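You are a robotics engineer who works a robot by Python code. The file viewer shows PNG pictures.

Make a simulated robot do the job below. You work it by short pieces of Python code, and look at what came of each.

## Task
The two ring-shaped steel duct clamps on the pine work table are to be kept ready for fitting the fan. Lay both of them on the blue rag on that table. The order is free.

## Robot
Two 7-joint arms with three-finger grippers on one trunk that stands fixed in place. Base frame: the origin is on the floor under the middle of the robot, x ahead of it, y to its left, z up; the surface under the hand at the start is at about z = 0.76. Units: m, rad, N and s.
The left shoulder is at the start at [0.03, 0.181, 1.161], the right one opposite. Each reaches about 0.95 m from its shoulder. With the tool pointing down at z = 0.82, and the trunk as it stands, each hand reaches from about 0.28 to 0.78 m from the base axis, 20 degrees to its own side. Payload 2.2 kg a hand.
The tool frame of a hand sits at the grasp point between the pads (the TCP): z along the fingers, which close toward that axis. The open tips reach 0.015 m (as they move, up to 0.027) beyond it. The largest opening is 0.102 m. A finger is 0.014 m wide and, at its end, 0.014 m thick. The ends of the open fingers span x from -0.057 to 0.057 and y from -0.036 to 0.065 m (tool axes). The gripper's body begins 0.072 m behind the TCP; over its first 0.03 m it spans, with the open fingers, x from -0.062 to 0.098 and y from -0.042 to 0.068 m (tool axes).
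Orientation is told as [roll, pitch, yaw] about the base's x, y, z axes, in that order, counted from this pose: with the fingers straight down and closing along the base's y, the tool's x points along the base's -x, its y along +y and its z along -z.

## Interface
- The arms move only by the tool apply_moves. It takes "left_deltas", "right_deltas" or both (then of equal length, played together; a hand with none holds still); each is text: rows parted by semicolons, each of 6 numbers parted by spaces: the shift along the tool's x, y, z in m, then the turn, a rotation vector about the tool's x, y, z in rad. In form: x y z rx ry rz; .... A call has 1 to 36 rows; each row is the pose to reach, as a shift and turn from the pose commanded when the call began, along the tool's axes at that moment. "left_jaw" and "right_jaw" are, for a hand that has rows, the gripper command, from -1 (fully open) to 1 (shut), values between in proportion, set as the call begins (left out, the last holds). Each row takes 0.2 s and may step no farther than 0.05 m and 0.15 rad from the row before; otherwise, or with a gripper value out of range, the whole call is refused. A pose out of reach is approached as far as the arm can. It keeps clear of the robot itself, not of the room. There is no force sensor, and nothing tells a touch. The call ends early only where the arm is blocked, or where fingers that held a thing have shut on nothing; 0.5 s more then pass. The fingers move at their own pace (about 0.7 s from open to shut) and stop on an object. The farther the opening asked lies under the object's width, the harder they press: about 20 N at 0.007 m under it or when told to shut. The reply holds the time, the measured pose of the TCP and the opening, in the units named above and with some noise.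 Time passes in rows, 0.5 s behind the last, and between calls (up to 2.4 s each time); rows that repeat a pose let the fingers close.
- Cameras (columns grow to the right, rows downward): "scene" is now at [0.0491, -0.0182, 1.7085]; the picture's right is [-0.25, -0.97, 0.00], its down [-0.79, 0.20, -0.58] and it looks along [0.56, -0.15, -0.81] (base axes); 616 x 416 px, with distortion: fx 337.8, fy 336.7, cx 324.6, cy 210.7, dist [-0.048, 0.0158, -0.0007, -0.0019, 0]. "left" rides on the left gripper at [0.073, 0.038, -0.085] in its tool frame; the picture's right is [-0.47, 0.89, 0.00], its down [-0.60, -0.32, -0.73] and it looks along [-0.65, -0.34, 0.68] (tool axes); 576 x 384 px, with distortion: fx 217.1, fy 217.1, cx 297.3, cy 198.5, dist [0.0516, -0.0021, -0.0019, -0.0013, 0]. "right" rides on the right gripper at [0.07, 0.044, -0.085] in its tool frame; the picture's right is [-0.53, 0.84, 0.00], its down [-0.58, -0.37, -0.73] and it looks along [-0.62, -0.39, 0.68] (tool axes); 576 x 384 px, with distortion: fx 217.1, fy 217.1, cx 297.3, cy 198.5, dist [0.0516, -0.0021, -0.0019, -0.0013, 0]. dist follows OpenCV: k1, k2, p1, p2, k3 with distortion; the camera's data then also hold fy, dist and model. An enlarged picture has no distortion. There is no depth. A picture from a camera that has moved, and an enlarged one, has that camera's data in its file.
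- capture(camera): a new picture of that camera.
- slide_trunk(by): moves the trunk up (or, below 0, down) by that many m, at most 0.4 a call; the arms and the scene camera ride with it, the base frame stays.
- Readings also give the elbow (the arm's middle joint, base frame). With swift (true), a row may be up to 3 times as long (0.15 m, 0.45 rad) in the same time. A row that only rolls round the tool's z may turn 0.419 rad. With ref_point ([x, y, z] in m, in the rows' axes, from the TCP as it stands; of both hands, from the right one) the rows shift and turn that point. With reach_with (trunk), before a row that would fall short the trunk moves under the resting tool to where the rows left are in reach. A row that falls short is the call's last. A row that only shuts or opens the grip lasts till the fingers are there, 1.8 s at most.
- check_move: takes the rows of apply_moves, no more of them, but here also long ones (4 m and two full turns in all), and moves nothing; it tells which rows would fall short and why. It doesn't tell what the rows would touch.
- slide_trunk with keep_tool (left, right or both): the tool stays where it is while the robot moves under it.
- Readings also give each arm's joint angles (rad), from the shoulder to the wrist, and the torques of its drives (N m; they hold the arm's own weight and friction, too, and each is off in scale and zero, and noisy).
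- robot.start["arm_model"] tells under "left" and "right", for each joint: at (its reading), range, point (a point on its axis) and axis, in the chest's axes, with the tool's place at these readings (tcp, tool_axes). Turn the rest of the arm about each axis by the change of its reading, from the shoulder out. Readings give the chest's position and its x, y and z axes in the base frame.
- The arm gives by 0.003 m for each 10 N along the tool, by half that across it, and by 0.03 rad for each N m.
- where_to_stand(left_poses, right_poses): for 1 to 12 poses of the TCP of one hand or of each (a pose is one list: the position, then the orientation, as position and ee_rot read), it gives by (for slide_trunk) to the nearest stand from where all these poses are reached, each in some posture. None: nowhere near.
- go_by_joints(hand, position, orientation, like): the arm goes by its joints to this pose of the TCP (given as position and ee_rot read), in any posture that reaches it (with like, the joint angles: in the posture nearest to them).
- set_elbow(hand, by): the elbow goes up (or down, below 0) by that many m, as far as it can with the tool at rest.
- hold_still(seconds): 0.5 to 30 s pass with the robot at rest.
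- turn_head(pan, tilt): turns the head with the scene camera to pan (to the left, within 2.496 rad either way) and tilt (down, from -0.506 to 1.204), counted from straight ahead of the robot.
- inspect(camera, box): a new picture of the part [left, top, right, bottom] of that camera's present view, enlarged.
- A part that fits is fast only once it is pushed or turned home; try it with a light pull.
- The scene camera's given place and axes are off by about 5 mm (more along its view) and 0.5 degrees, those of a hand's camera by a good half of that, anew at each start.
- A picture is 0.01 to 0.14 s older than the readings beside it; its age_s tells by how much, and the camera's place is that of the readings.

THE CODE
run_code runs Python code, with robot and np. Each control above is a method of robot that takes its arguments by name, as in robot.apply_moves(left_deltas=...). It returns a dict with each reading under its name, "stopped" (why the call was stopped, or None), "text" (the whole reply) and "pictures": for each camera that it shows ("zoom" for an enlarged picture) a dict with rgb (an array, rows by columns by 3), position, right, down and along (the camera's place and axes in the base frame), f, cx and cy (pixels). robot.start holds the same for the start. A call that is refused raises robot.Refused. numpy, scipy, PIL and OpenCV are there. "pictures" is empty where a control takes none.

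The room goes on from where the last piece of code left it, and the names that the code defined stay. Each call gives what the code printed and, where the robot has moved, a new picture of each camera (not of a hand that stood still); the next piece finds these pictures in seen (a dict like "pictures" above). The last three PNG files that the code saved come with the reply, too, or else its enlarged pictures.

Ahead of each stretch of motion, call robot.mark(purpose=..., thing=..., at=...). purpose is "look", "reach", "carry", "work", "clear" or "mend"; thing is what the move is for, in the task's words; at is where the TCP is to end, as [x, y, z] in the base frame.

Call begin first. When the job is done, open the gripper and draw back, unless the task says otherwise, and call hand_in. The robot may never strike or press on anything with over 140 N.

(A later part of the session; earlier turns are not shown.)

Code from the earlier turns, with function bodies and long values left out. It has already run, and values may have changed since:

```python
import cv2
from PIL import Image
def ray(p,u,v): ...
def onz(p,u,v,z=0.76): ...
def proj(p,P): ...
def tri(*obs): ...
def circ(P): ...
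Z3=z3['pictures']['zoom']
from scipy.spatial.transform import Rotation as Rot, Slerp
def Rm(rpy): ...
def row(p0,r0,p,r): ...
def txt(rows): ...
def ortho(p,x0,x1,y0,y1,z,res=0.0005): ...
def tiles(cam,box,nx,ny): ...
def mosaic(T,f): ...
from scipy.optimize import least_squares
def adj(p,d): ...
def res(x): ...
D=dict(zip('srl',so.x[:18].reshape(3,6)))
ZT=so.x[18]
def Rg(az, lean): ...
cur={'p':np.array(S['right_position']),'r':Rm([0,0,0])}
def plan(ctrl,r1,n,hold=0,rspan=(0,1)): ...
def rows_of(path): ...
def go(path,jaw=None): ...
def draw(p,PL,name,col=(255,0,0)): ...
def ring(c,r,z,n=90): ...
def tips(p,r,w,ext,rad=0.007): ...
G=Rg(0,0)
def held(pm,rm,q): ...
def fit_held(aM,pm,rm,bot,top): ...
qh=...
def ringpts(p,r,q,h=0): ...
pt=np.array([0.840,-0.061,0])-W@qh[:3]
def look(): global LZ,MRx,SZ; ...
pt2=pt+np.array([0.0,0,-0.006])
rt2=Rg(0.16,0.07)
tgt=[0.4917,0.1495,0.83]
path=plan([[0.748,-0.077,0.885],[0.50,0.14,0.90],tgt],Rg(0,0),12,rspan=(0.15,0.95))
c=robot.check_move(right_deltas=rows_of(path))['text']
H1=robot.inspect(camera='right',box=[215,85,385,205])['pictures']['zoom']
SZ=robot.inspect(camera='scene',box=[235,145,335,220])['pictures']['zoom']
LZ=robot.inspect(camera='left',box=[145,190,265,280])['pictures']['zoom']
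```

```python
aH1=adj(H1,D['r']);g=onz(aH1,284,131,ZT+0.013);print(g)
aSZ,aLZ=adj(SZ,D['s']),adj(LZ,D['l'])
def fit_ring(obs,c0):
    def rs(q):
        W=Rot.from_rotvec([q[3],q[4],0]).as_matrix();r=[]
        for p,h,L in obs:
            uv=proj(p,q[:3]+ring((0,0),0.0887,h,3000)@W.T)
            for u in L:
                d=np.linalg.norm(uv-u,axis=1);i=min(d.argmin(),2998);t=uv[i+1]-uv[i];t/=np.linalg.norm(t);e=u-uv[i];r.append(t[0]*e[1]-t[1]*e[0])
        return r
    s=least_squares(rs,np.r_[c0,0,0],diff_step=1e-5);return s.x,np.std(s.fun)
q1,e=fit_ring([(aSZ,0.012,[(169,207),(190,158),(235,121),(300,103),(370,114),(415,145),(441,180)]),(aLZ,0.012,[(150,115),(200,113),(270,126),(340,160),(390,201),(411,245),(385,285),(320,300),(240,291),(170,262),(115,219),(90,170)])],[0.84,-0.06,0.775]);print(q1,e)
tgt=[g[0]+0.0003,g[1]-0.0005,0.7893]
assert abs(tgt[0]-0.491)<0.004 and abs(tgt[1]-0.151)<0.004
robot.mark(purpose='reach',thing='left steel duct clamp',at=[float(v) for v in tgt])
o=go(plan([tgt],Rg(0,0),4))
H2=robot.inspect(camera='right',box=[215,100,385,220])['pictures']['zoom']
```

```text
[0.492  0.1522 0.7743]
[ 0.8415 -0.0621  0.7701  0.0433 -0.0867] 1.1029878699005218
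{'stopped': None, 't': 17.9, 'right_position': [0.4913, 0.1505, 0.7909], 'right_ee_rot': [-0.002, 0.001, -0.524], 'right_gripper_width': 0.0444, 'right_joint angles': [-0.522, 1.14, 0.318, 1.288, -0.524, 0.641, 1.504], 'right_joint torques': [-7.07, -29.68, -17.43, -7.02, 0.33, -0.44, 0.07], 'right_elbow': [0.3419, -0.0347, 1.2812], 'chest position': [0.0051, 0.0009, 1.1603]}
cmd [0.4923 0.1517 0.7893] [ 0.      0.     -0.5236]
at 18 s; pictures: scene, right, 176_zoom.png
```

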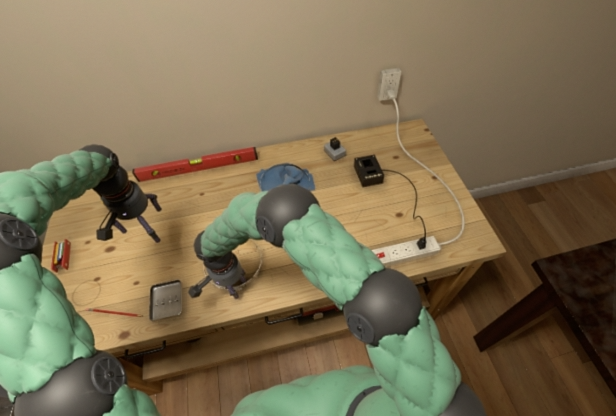

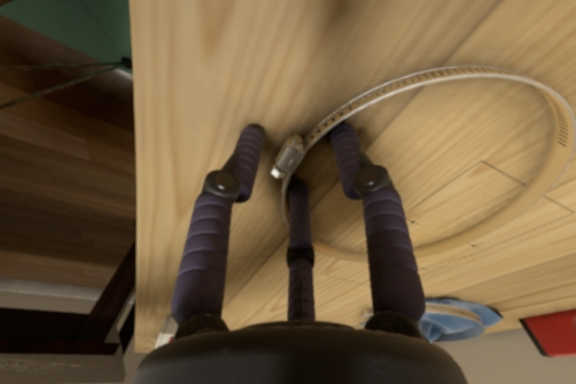

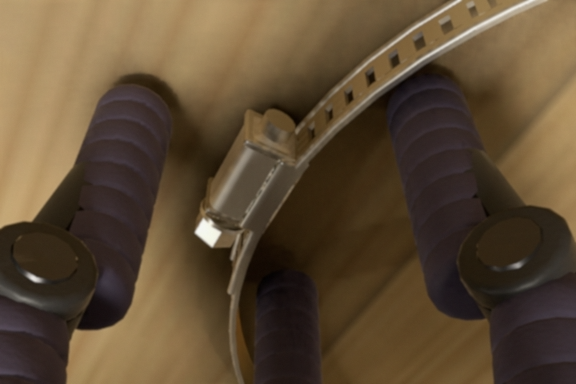

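```python
MRrel=MRx
o=go([(cur['p'],cur['r'])],jaw=1)
RZ=robot.inspect(camera='right',box=[412,285,508,349])['pictures']['zoom']
SZ=robot.inspect(camera='scene',box=[235,145,335,212])['pictures']['zoom']
LZ=robot.inspect(camera='left',box=[155,203,255,270])['pictures']['zoom']
aRZ,aSZ,aLZ=adj(RZ,D['r']),adj(SZ,D['s']),adj(LZ,D['l'])
W1=Rot.from_rotvec([q1[3],q1[4],0]).as_matrix()
top1=q1[:3]+ring((0,0),0.0887,0.012)@W1.T
def up(p,s=1.6):
    q=dict(p);q['rgb']=cv2.resize(p['rgb'],None,fx=s,fy=s,interpolation=cv2.INTER_CUBIC);q['f']=p['f']*s;q['cx']=(p['cx']+.5)*s-.5;q['cy']=(p['cy']+.5)*s-.5;return q
for n,p in (('a',aRZ),('b',aLZ),('c',aSZ)):
    p=up(p);Image.fromarray(np.hstack([p['rgb'],draw(p,[top1],None)])).save(n+'.png')
```

```text
{'stopped': None, 't': 18.8, 'right_position': [0.4915, 0.1512, 0.7913], 'right_ee_rot': [-0.006, 0.003, -0.52], 'right_gripper_width': 0.0192, 'right_joint angles': [-0.522, 1.145, 0.316, 1.285, -0.522, 0.644, 1.501], 'right_joint torques': [-7.49, -30.71, -18.19, -7.35, 0.47, -0.36, 0.01], 'right_elbow': [0.3431, -0.0334, 1.2809], 'chest position': [0.005, 0.0009, 1.1603]}
cmd [0.4923 0.1517 0.7893] [ 0.      0.     -0.5236]
at 19 s; pictures: scene, right, a.png, b.png, c.png
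```

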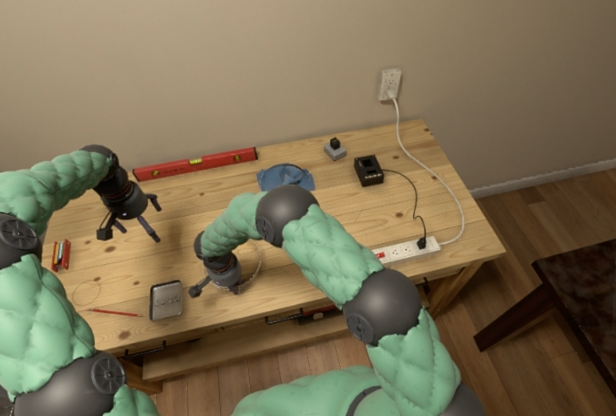

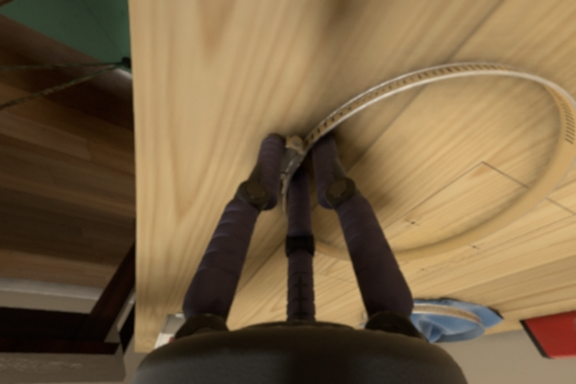

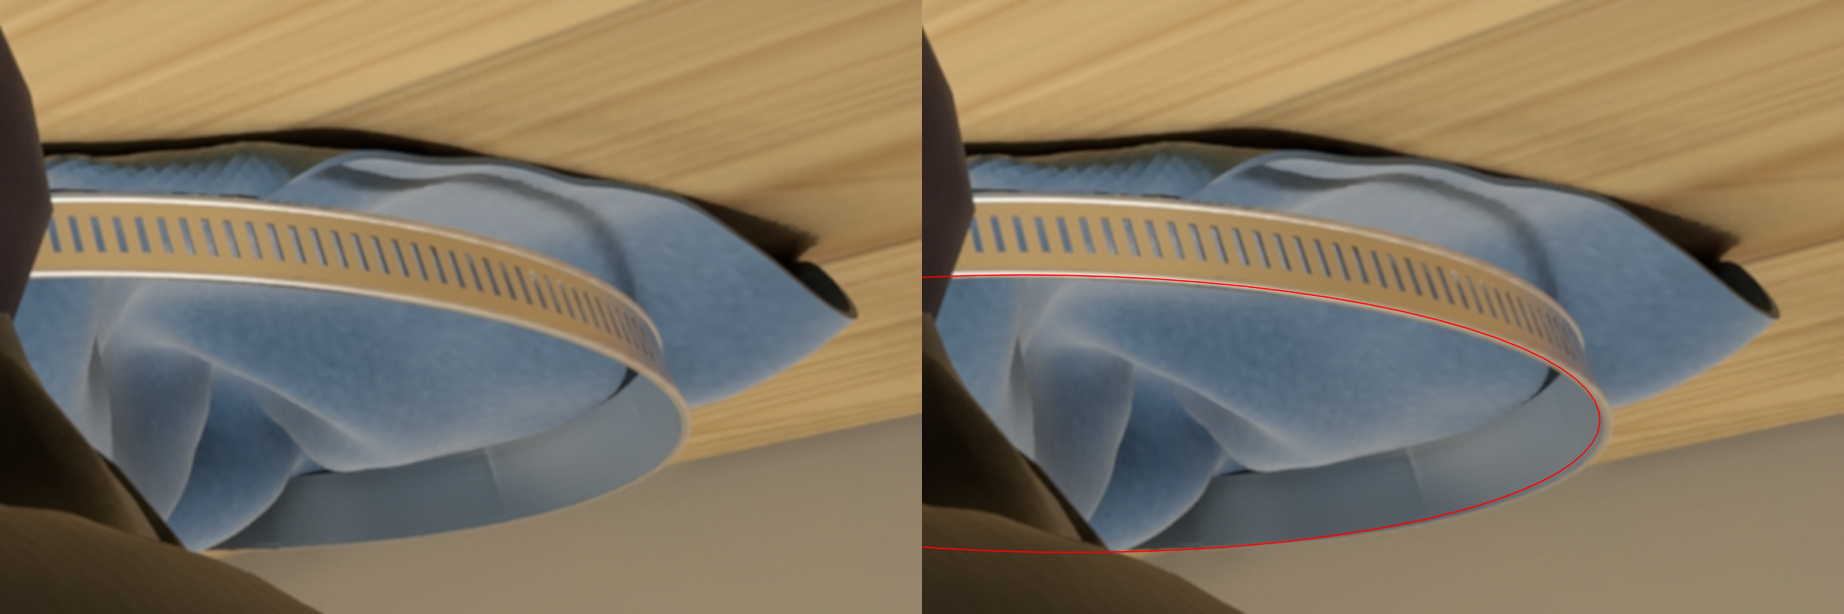

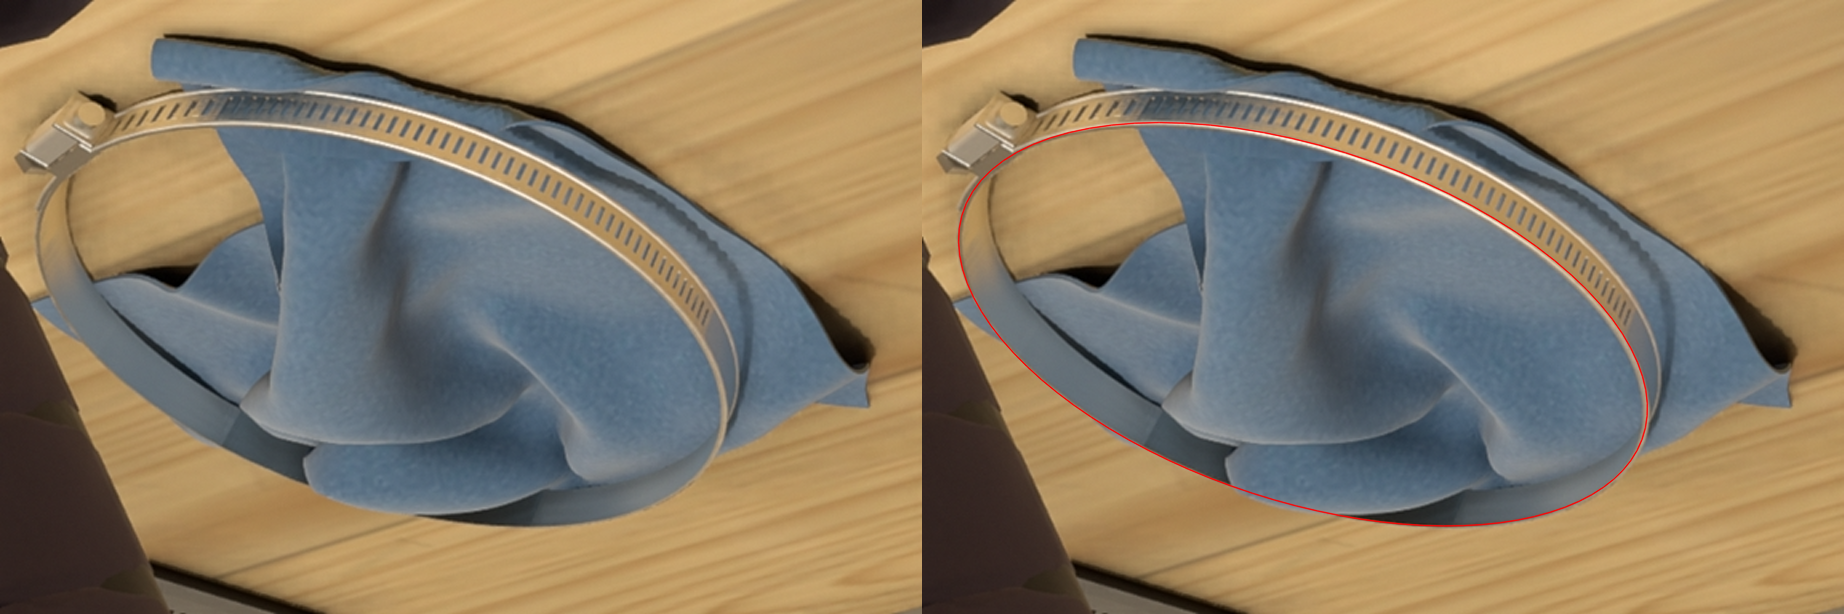

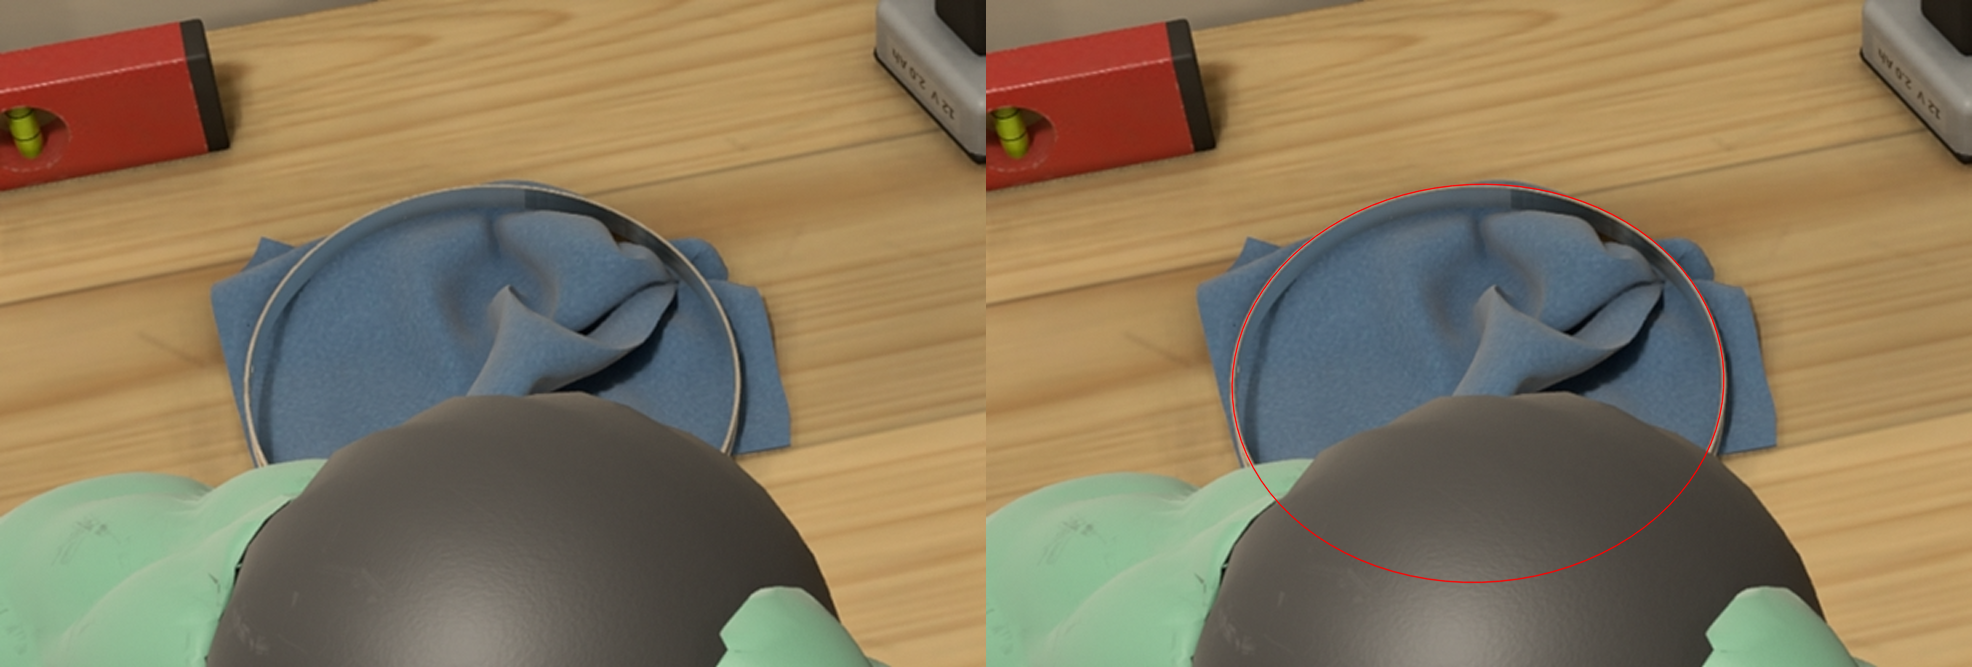

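```python
uR,uL,uS=up(aRZ),up(aLZ),up(aSZ);aMr=adj(MRrel,D['r'])
print('rf1',tri((uL,284,163),(aMr,352,251)))
print('rf2',tri((uL,411,160),(aMr,476,208)))
print('foldtip',tri((uL,153,60),(aMr,208,143)))
print('flap',tri((uL,315,447),(uS,678,284)))
print('flap2',tri((uL,241,405),(uS,640,340)))
print('humptip',tri((uL,308,475),(uS,662,270)))
print('hump',tri((uL,400,513),(uS,605,235)))
print('corner',tri((uL,866,368),(uS,212,288),(uR,855,317)))
print('corner2',tri((uL,869,407),(uS,262,237)))
print([onz(uS,*a,0.765) for a in [(300,240),(400,205),(510,181),(570,192),(700,238),(728,275),(757,288),(790,445)]])
poly=np.array([(0.91,0.034),(0.925,0.025),(0.945,0.012),(0.93,-0.005),(0.935,-0.05),(0.94,-0.085),(0.925,-0.11),(0.905,-0.12),(0.908,-0.148),(0.868,-0.17),(0.797,-0.162),(0.802,-0.07),(0.77,-0.055),(0.735,-0.036),(0.76,-0.003),(0.797,0.023)],'f4')
hull=cv2.convexHull(poly);m=cv2.moments(poly*1000);print('centroid',m['m10']/m['m00'],m['m01']/m['m00'])
def frac(c):
    rp=ring(c,0.089,0,120)[:,:2];dp=np.vstack([ring(c,0.089*np.sqrt(k),0,40)[:,:2] for k in np.linspace(0.05,0.95,10)])
    return [round(np.mean([cv2.pointPolygonTest(P,(float(a),float(b)),True)>-mg for a,b in Q]),2) for P,mg in ((poly,0),(hull,0),(hull,0.01)) for Q in (rp,dp)]
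print(frac(q1[:2]))
for d in (0.012,0.018):
  for a in range(-60,300,30): print(d,a,frac(q1[:2]+d*np.array([np.cos(np.radians(a)),np.sin(np.radians(a))])))
```

```text
rf1 (array([ 0.7741, -0.0319,  0.7756]), [np.float64(0.0012954367507500037), np.float64(0.0012954367507500605)])
rf2 (array([ 0.7922, -0.0111,  0.7697]), [np.float64(0.0012398193510457726), np.float64(0.0012398193510457787)])
foldtip (array([ 0.7365, -0.0347,  0.771 ]), [np.float64(0.0009000753420923103), np.float64(0.0009000753420921532)])
flap (array([ 0.879 , -0.1385,  0.771 ]), [np.float64(0.0018356341452208241), np.float64(0.0018356341452207853)])
flap2 (array([ 0.8412, -0.1176,  0.7846]), [np.float64(0.00023571796317028147), np.float64(0.000235717963170522)])
humptip (array([ 0.8764, -0.1326,  0.783 ]), [np.float64(0.00162203862155573), np.float64(0.0016220386215557343)])
hump (array([ 0.8955, -0.1147,  0.7889]), [np.float64(0.003119007193080169), np.float64(0.0031190071930800715)])
corner (array([0.9175, 0.032 , 0.7737]), [np.float64(0.0013361322864523253), np.float64(0.0014012330259011313), np.float64(0.0012408049671771585)])
corner2 (array([0.9477, 0.0099, 0.7631]), [np.float64(0.0006322490829000315), np.float64(0.0006322490829000836)])
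[array([ 0.9399, -0.0042,  0.765 ]), array([ 0.9482, -0.0441,  0.765 ]), array([ 0.95  , -0.0875,  0.765 ]), array([ 0.9385, -0.1088,  0.765 ]), array([ 0.9026, -0.1523,  0.765 ]), array([ 0.8816, -0.1586,  0.765 ]), array([ 0.8725, -0.1678,  0.765 ]), array([ 0.7955, -0.1624,  0.765 ])]
centroid 853.5060319394178 -59.01484095985475
[np.float64(0.79), np.float64(0.89), np.float64(0.89), np.float64(0.99), np.float64(1.0), np.float64(1.0)]
0.012 -60 [np.float64(0.72), np.float64(0.88), np.float64(0.87), np.float64(1.0), np.float64(1.0), np.float64(1.0)]
0.012 -30 [np.float64(0.61), np.float64(0.89), np.float64(0.89), np.float64(1.0), np.float64(1.0), np.float64(1.0)]
0.012 0 [np.float64(0.62), np.float64(0.9), np.float64(0.88), np.float64(1.0), np.float64(1.0), np.float64(1.0)]
0.012 30 [np.float64(0.58), np.float64(0.92), np.float64(0.9), np.float64(0.99), np.float64(1.0), np.float64(1.0)]
0.012 60 [np.float64(0.61), np.float64(0.9), np.float64(0.85), np.float64(0.98), np.float64(1.0), np.float64(1.0)]
0.012 90 [np.float64(0.62), np.float64(0.88), np.float64(0.79), np.float64(0.97), np.float64(0.93), np.float64(1.0)]
0.012 120 [np.float64(0.58), np.float64(0.86), np.float64(0.68), np.float64(0.96), np.float64(0.95), np.float64(1.0)]
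0.012 150 [np.float64(0.58), np.float64(0.84), np.float64(0.64), np.float64(0.96), np.float64(0.94), np.float64(1.0)]
0.012 180 [np.float64(0.68), np.float64(0.85), np.float64(0.72), np.float64(0.96), np.float64(0.89), np.float64(0.99)]
0.012 210 [np.float64(0.77), np.float64(0.83), np.float64(0.8), np.float64(0.96), np.float64(0.88), np.float64(0.99)]
0.012 240 [np.float64(0.75), np.float64(0.84), np.float64(0.82), np.float64(0.96), np.float64(0.89), np.float64(0.99)]
0.012 270 [np.float64(0.73), np.float64(0.86), np.float64(0.84), np.float64(0.98), np.float64(0.98), np.float64(1.0)]
0.018 -60 [np.float64(0.62), np.float64(0.87), np.float64(0.79), np.float64(0.99), np.float64(1.0), np.float64(1.0)]
0.018 -30 [np.float64(0.59), np.float64(0.88), np.float64(0.8), np.float64(0.97), np.float64(1.0), np.float64(1.0)]
0.018 0 [np.float64(0.58), np.float64(0.89), np.float64(0.8), np.float64(0.98), np.float64(1.0), np.float64(1.0)]
0.018 30 [np.float64(0.48), np.float64(0.9), np.float64(0.72), np.float64(0.98), np.float64(1.0), np.float64(1.0)]
0.018 60 [np.float64(0.54), np.float64(0.89), np.float64(0.8), np.float64(0.96), np.float64(0.9), np.float64(0.99)]
0.018 90 [np.float64(0.58), np.float64(0.86), np.float64(0.75), np.float64(0.94), np.float64(0.87), np.float64(0.98)]
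0.018 120 [np.float64(0.52), np.float64(0.83), np.float64(0.6), np.float64(0.93), np.float64(0.82), np.float64(0.99)]
0.018 150 [np.float64(0.51), np.float64(0.8), np.float64(0.55), np.float64(0.92), np.float64(0.84), np.float64(0.99)]
0.018 180 [np.float64(0.56), np.float64(0.8), np.float64(0.57), np.float64(0.92), np.float64(0.84), np.float64(0.98)]
0.018 210 [np.float64(0.74), np.float64(0.81), np.float64(0.77), np.float64(0.93), np.float64(0.82), np.float64(0.97)]
0.018 240 [np.float64(0.68), np.float64(0.82), np.float64(0.72), np.float64(0.94), np.float64(0.85), np.float64(0.98)]
0.018 270 [np.float64(0.63), np.float64(0.84), np.float64(0.75), np.float64(0.96), np.float64(0.92), np.float64(1.0)]
at 19 s; pictures: none, as the robot has not moved
```

```python
rt=Rg(0.0,0.16);W=rt@G.T
C2=np.array([0.859,-0.067,0])
pt=C2-W@qh[:3];pt[2]=0.825;print(pt)
path=plan([[0.492,0.152,0.895],[0.62,0.03,0.875],[pt[0]-0.005,pt[1],0.885],pt],rt,14,rspan=(0.1,0.85))
c=robot.check_move(right_deltas=rows_of(path+[(pt-[0,0,0.019],Rg(0,0.15))]))['text'];print(c,np.array([p for p,r in path]))
assert 'every row' in c
robot.mark(purpose='carry',thing='left steel duct clamp to the blue rag',at=[float(pt[0]),float(pt[1]),0.806])
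o=go(path);look()
```

```text
[ 0.7692 -0.0688  0.825 ]
every row is in reach [[ 0.4929  0.1511  0.8011]
 [ 0.4974  0.1469  0.82  ]
 [ 0.5101  0.1353  0.8402]
 [ 0.5311  0.1166  0.8556]
 [ 0.5573  0.0938  0.8656]
 [ 0.5867  0.069   0.8713]
 [ 0.6177  0.0435  0.8738]
 [ 0.6491  0.0183  0.8738]
 [ 0.6798 -0.0055  0.8716]
 [ 0.7084 -0.0271  0.8671]
 [ 0.7338 -0.0455  0.8601]
 [ 0.754  -0.0595  0.8498]
 [ 0.7661 -0.0673  0.8362]
 [ 0.7692 -0.0688  0.825 ]]
{'stopped': None, 't': 23.1, 'right_position': [0.7685, -0.0699, 0.8262], 'right_ee_rot': [0.08, -0.138, -0.524], 'right_gripper_width': 0.0188, 'right_joint angles': [-0.096, 1.529, -0.052, 0.571, -0.431, 1.002, 0.805], 'right_joint torques': [-9.99, -36.83, -21.1, -9.45, 0.43, -0.72, 0.07], 'right_elbow': [0.4049, -0.1442, 1.1624], 'chest position': [0.0047, 0.0018, 1.1608]}
cmd [ 0.7692 -0.0688  0.825 ] [ 0.0805 -0.1384 -0.5292]
at 23 s; pictures: scene, right, a.png, b.png
```

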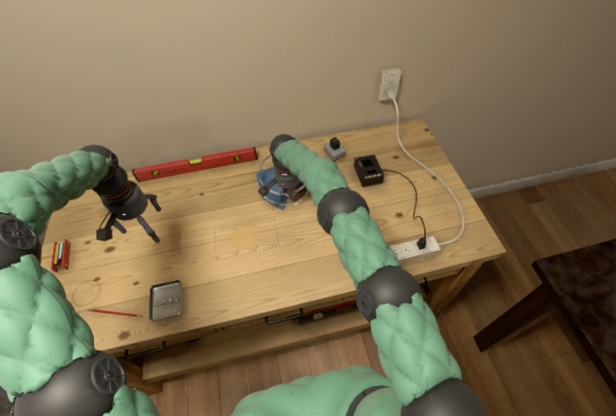

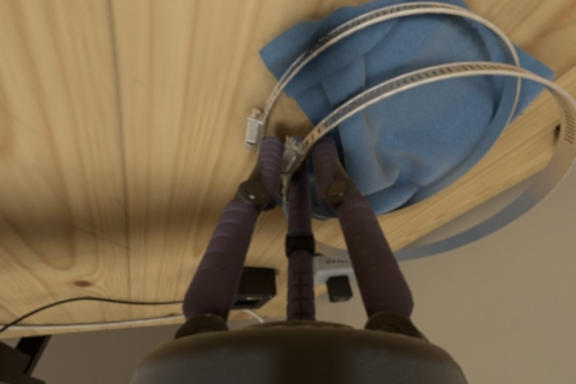

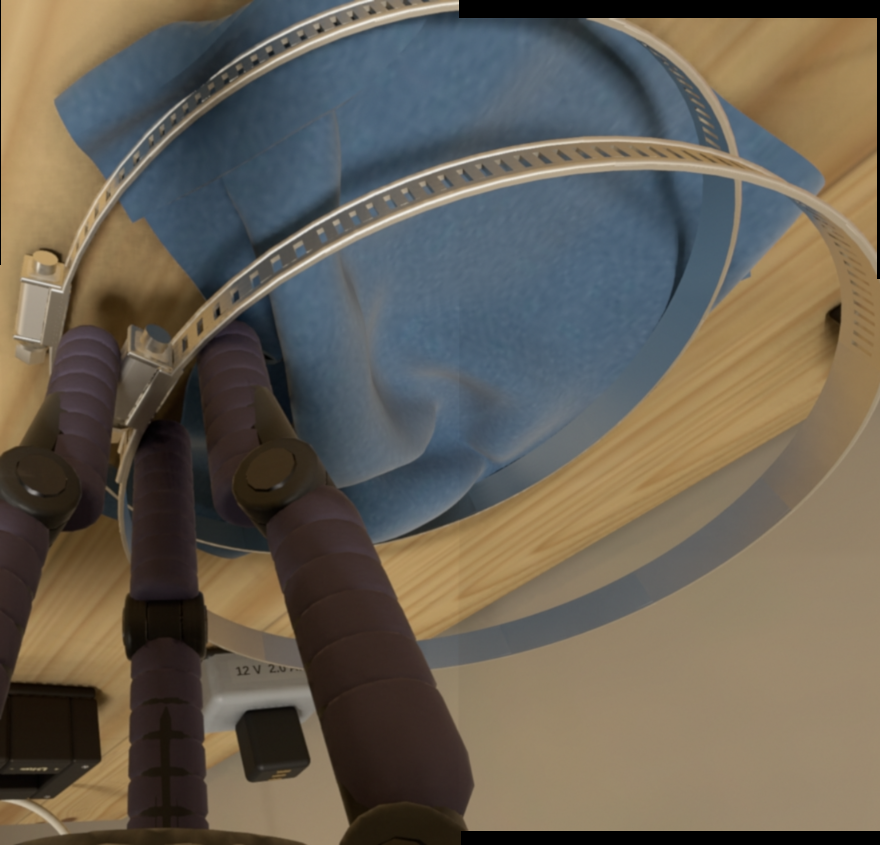

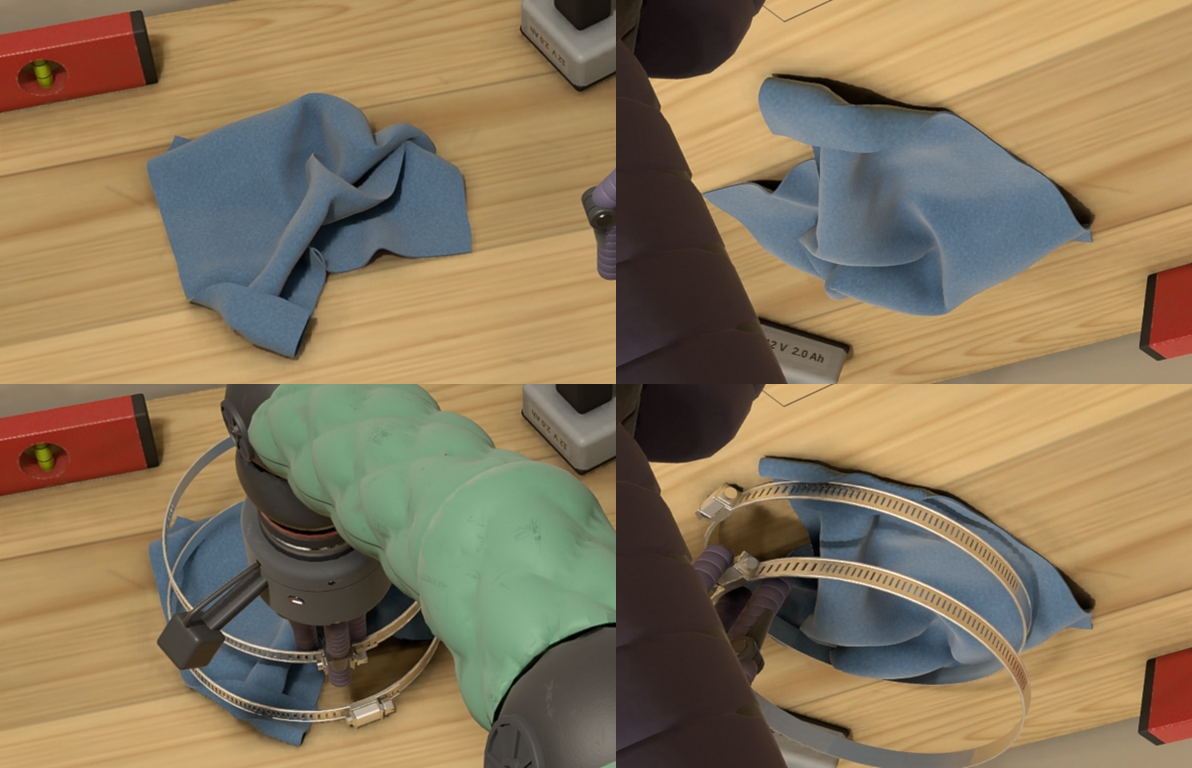

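```python
aMx,aSZ=adj(MRx,D['r']),adj(SZ,D['s'])
hc,e=tri((aMx,68,290),(uL,93,150),(aSZ,350,705-384));print('housing1 inner top corner',hc,e)
assert abs(hc[2]-0.775)<0.003
pt2=np.array([0.770,-0.0685,0.8055]);rt2=Rg(0.0,0.15)
path=plan([pt2],rt2,3)
c=robot.check_move(right_deltas=rows_of(path))['text'];print(c)
assert 'every row' in c
robot.mark(purpose='carry',thing='left steel duct clamp to the blue rag',at=[float(v) for v in pt2])
o=go(path);look()
```

```text
housing1 inner top corner [ 0.7526 -0.0725  0.7727] [np.float64(0.0008516165062018033), np.float64(0.0005612672456511073), np.float64(0.00046452841858799925)]
every row is in reach
{'stopped': None, 't': 24.4, 'right_position': [0.7713, -0.0689, 0.8064], 'right_ee_rot': [0.073, -0.129, -0.527], 'right_gripper_width': 0.0188, 'right_joint angles': [-0.087, 1.637, -0.096, 0.461, -0.417, 1.047, 0.775], 'right_joint torques': [-9.76, -37.14, -21.25, -9.8, 0.32, -0.71, 0.07], 'right_elbow': [0.405, -0.1336, 1.1284], 'chest position': [0.0047, 0.0019, 1.1608]}
cmd [ 0.77   -0.0685  0.8055] [ 0.0754 -0.1298 -0.5285]
at 24 s; pictures: scene, right, a.png, b.png
```

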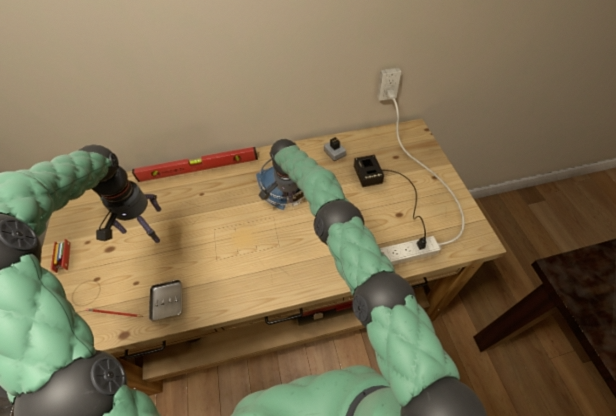

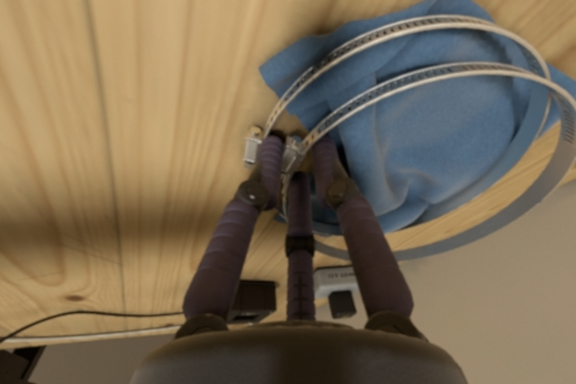

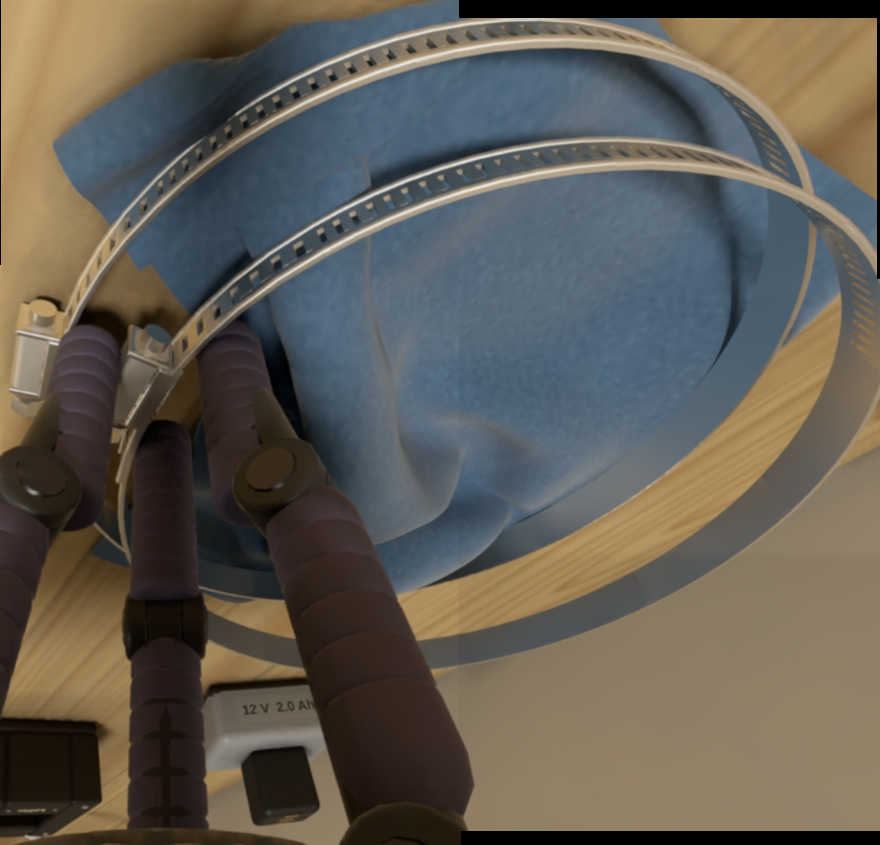

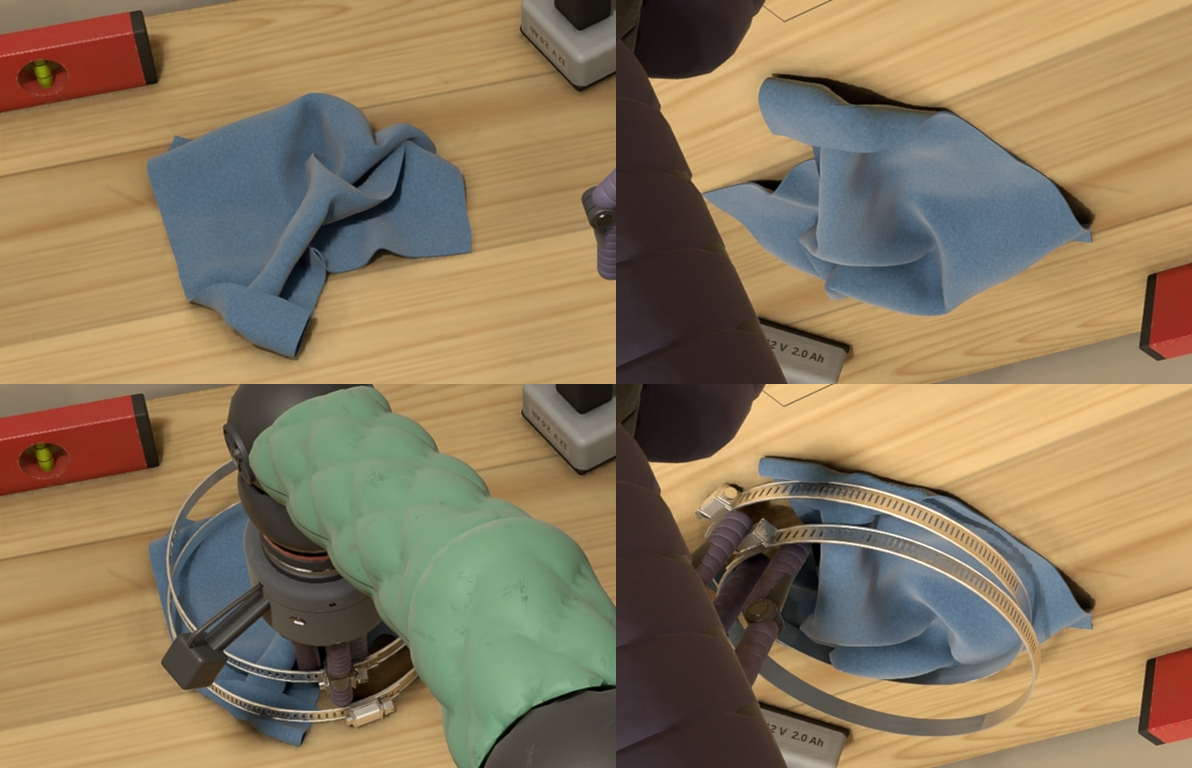

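```python
robot.mark(purpose='clear',thing='left steel duct clamp',at=[float(v) for v in pt2])
o=go([(cur['p'],cur['r'])],jaw=0.2);look()
```

```text
{'stopped': None, 't': 25.5, 'right_position': [0.7714, -0.0689, 0.8063], 'right_ee_rot': [0.071, -0.13, -0.524], 'right_gripper_width': 0.0387, 'right_joint angles': [-0.087, 1.648, -0.101, 0.45, -0.417, 1.054, 0.771], 'right_joint torques': [-9.5, -36.71, -21.37, -9.88, 0.38, -0.61, 0.05], 'right_elbow': [0.4033, -0.1319, 1.1249], 'chest position': [0.0046, 0.0019, 1.1608]}
cmd [ 0.77   -0.0685  0.8055] [ 0.0754 -0.1298 -0.5285]
at 26 s; pictures: scene, right, a.png, b.png
```

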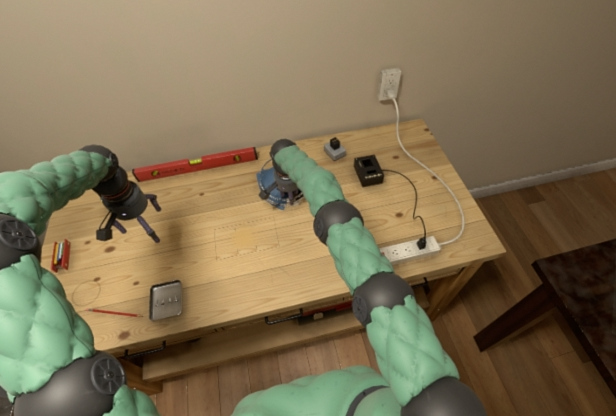

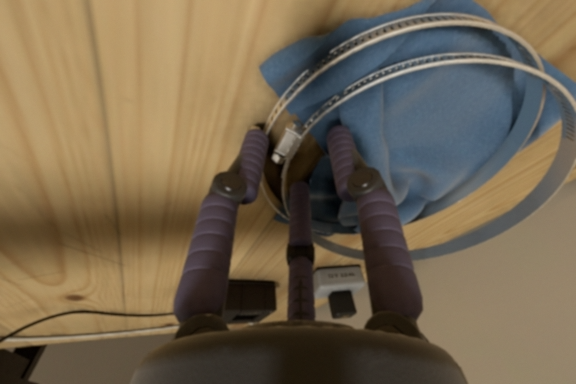

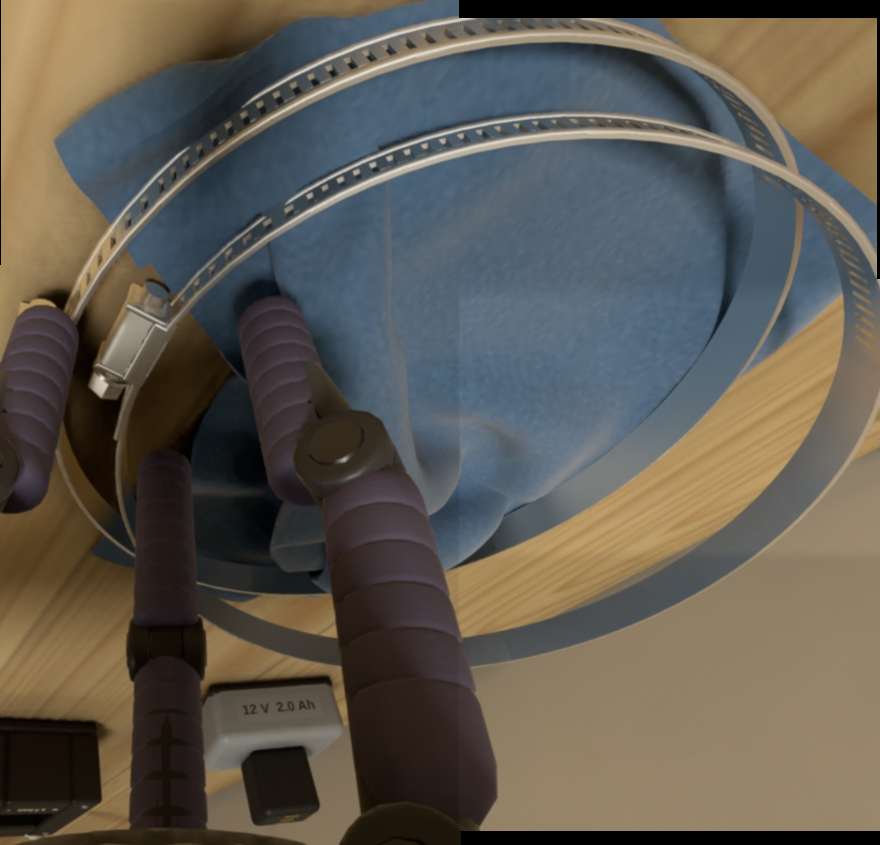

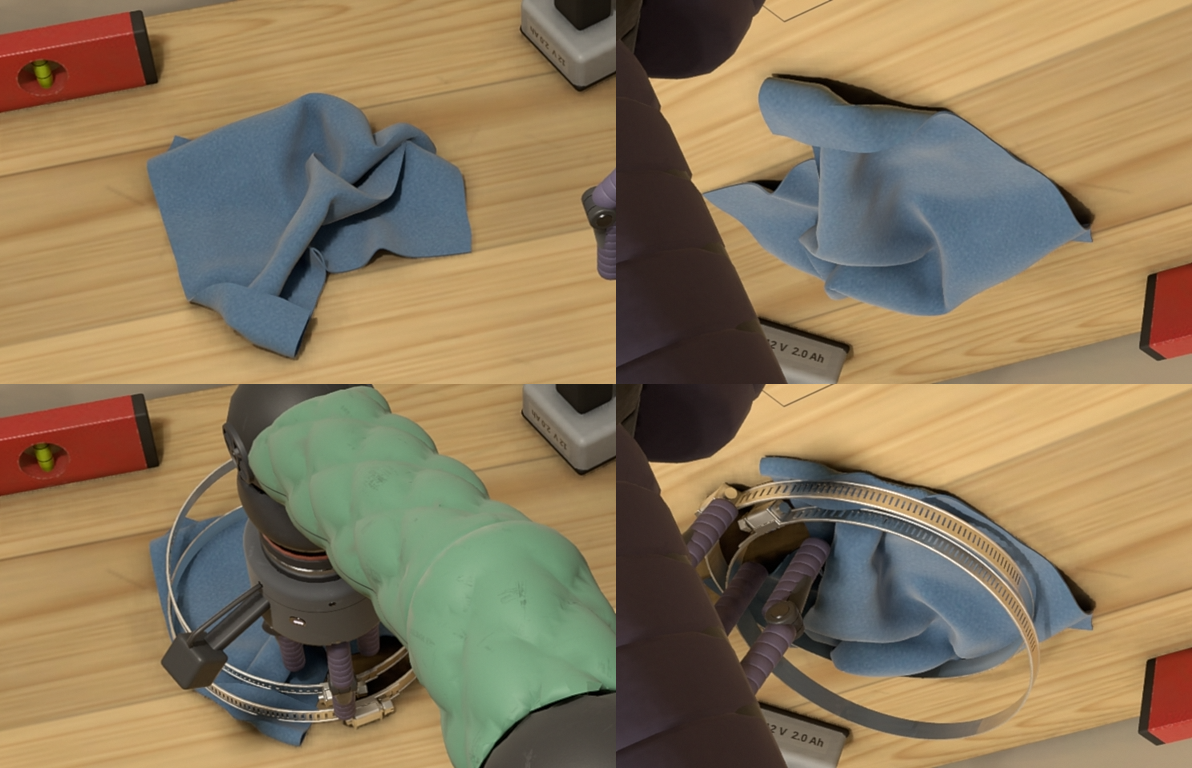

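```python
aMx,aSZ,aLZ=adj(MRx,D['r']),adj(SZ,D['s']),adj(LZ,D['l'])
off=lambda L,dx,dy:[(u-dx,v-dy) for u,v in L]
q2,e=fit_ring([(aSZ,0.012,off([(230,462),(190,505),(169,575),(185,630),(250,680),(300,688),(380,672),(405,652)],0,384)),(aLZ,0.012,off([(800,522),(850,523),(920,543),(990,595),(1030,660),(1010,722),(950,738),(870,720),(800,685)],616,384)),(aMx,0.012,[(200,297),(300,215),(400,169),(570,136),(700,150),(500,662),(700,592),(830,478),(300,660)])],[0.86,-0.066,0.785]);print(q2,e,np.degrees(np.hypot(*q2[3:])))
W2=Rot.from_rotvec([q2[3],q2[4],0]).as_matrix();b2=q2[:3]+ring((0,0),0.0887,0)@W2.T;print(b2[:,2].min(),b2[:,2].max())
t2=q2[:3]+ring((0,0),0.0887,0.012)@W2.T
Image.fromarray(np.hstack([draw(aSZ,[t2,top1],None)[:384],draw(aLZ,[t2,top1],None)])).save('a.png')
```

```text
[ 0.8623 -0.0675  0.7838  0.0229 -0.2666] 3.6356914012857513 15.330912786169321
0.7603195915904976 0.8072155470791641
at 26 s; pictures: a.png
```

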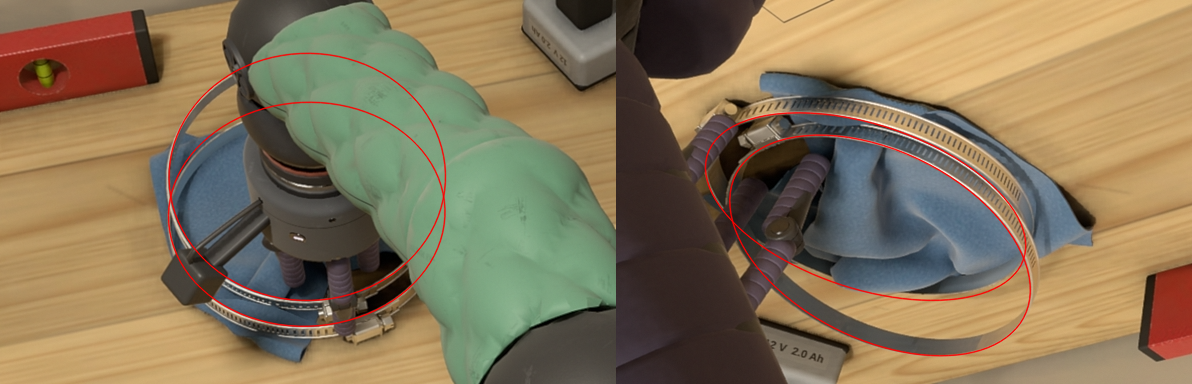

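```python
end=[0.59,-0.25,0.97]
robot.mark(purpose='clear',thing='steel duct clamps on the blue rag',at=end)
path=plan([[0.763,-0.069,0.85]],Rg(0,0.16),3)
c=robot.check_move(right_deltas=rows_of(path))['text'];assert 'every row' in c,c
o=go(path)
path=plan([[0.74,-0.085,0.93],end],Rg(0,0),9,rspan=(0.15,1))
c=robot.check_move(right_deltas=rows_of(path))['text'];assert 'every row' in c,c
o=go(path,jaw=-1)
SZ=robot.inspect(camera='scene',box=[235,145,335,220])['pictures']['zoom']
LZ=robot.inspect(camera='left',box=[145,195,265,285])['pictures']['zoom']
SW=robot.inspect(camera='scene',box=[120,120,460,330])['pictures']['zoom']
```

```text
{'stopped': None, 't': 27.5, 'right_position': [0.7639, -0.0704, 0.8524], 'right_ee_rot': [0.08, -0.132, -0.526], 'right_gripper_width': 0.0387, 'right_joint angles': [-0.108, 1.419, -0.01, 0.663, -0.433, 0.984, 0.827], 'right_joint torques': [-9.5, -35.76, -22.06, -10.17, 0.44, -0.52, -0.05], 'right_elbow': [0.4034, -0.1515, 1.1925], 'chest position': [0.0047, 0.0018, 1.1608]}
cmd [ 0.763 -0.069  0.85 ] [ 0.0805 -0.1384 -0.5292]
{'stopped': None, 't': 30.6, 'right_position': [0.5899, -0.2512, 0.9714], 'right_ee_rot': [0.003, -0.002, -0.523], 'right_gripper_width': 0.0999, 'right_joint angles': [0.093, 0.604, 0.201, 1.463, -0.452, 0.887, 0.721], 'right_joint torques': [-7.82, -27.83, -18.43, -7.88, 0.48, -0.38, 0.06], 'right_elbow': [0.296, -0.2923, 1.3937], 'chest position': [0.0046, 0.0013, 1.16]}
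cmd [ 0.59 -0.25  0.97] [ 0.      0.     -0.5236]
at 31 s; pictures: scene, right, 219_zoom.png, 220_zoom.png, 221_zoom.png
```

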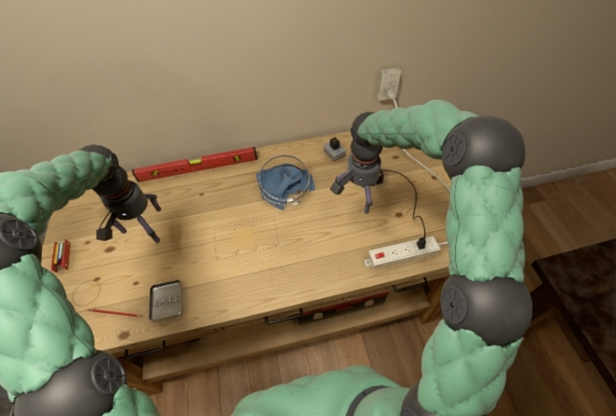

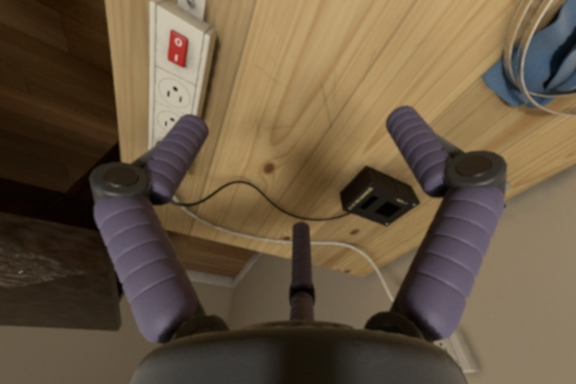

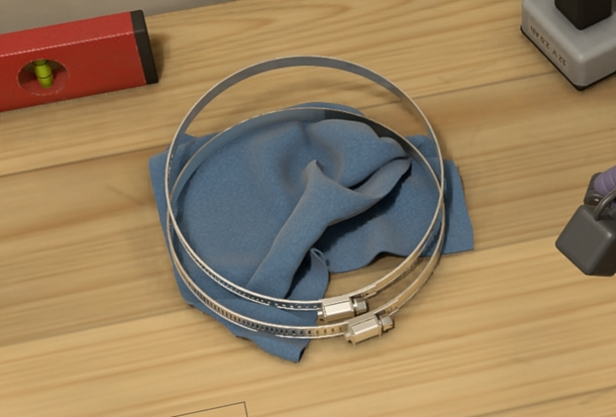

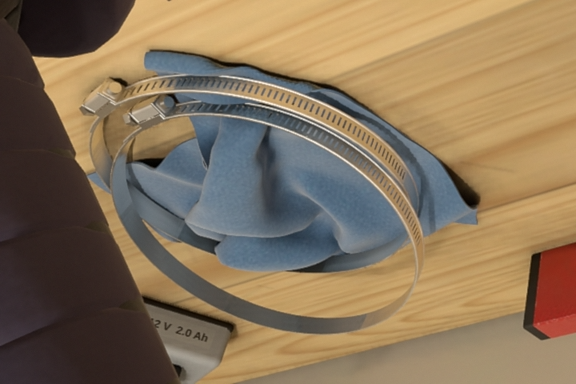

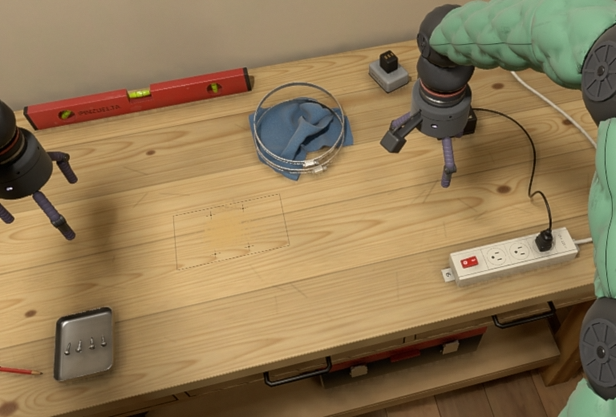

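```python
aSZ,aLZ=adj(SZ,D['s']),adj(LZ,D['l'])
q2b,e=fit_ring([(aSZ,0.012,[(166,185),(180,125),(230,77),(305,57),(380,77),(425,120),(443,185),(425,245),(385,283),(300,303),(240,289),(190,250)]),(aLZ,0.012,[(190,114),(240,115),(300,136),(370,187),(412,250),(395,312),(330,332),(250,314),(180,277),(125,220),(111,175)])],q2[:3]);print(q2,q2b,e,frac(q2b[:2]))
q1b,e=fit_ring([(aSZ,0.012,[(185,165),(235,124),(305,108),(370,119),(415,148),(430,262),(390,304),(300,327),(240,316),(190,278)]),(aLZ,0.012,[(150,92),(200,89),(270,102),(340,136),(390,177),(320,272),(90,148)])],q1[:3]);print(q1,q1b,e,frac(q1b[:2]))
Image.fromarray(np.hstack([draw(aSZ,[t2],None)[:384],draw(aLZ,[t2],None)])).save('a.png')
hz=robot.inspect(camera='left',box=[140,200,212,248])['pictures']['zoom'];rz=robot.inspect(camera='right',box=[456,0,576,120])['pictures']['zoom']
Image.fromarray(np.hstack([hz['rgb'],rz['rgb']])).save('b.png')
Image.fromarray(((Z3['rgb'].astype(int)+SW['rgb'])//2).astype('u1')).save('c.png')
```

```text
[ 0.8623 -0.0675  0.7838  0.0229 -0.2666] [ 0.8595 -0.0661  0.7837  0.0452 -0.2582] 1.1557936342309876 [np.float64(0.57), np.float64(0.88), np.float64(0.79), np.float64(0.96), np.float64(1.0), np.float64(1.0)]
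[ 0.8415 -0.0621  0.7701  0.0433 -0.0867] [ 0.8403 -0.0619  0.7677  0.0584 -0.0697] 0.7478690848003963 [np.float64(0.77), np.float64(0.88), np.float64(0.86), np.float64(0.99), np.float64(1.0), np.float64(1.0)]
at 31 s; pictures: a.png, b.png, c.png
```

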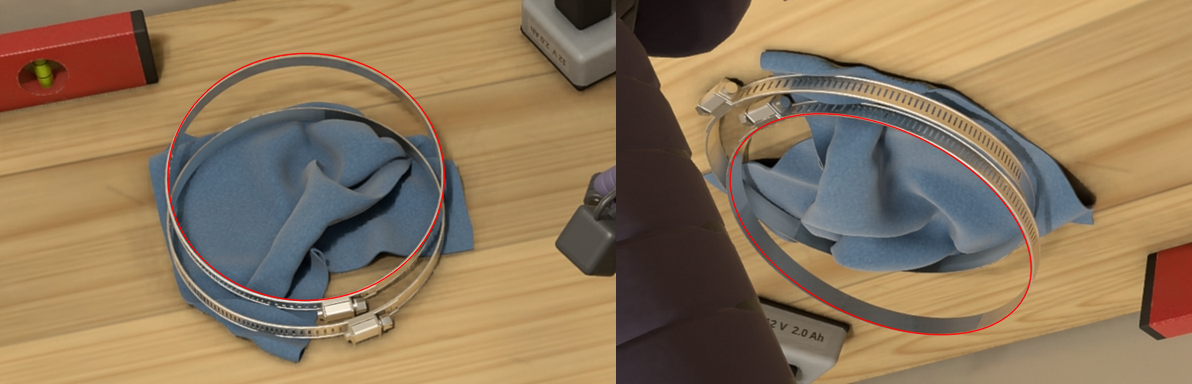

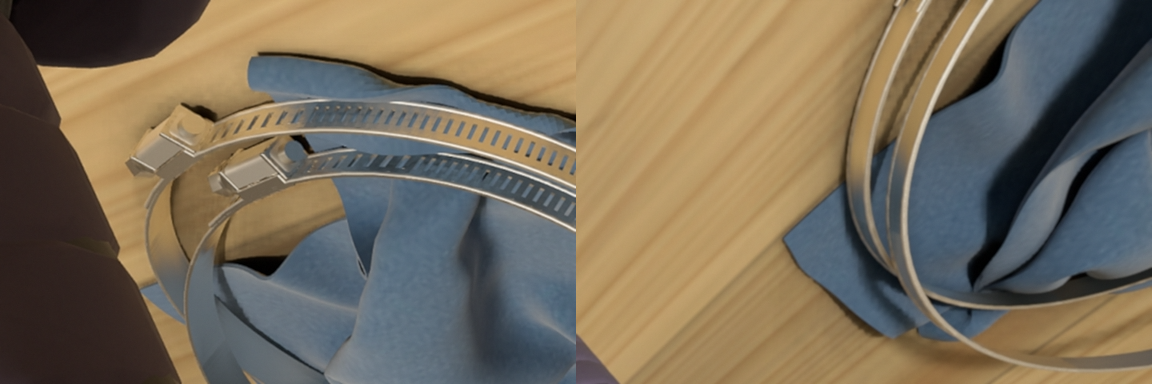

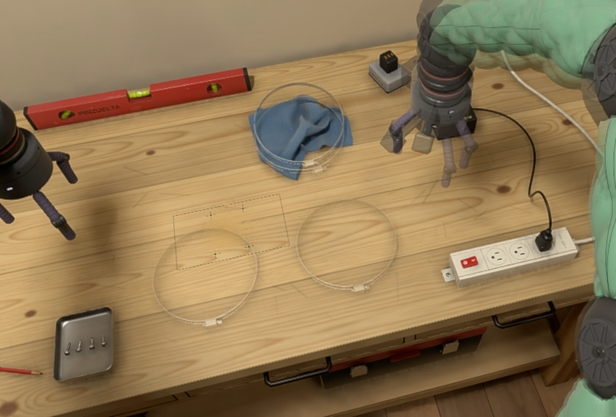

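Request:
hand_in()

```text
Handed in.
```

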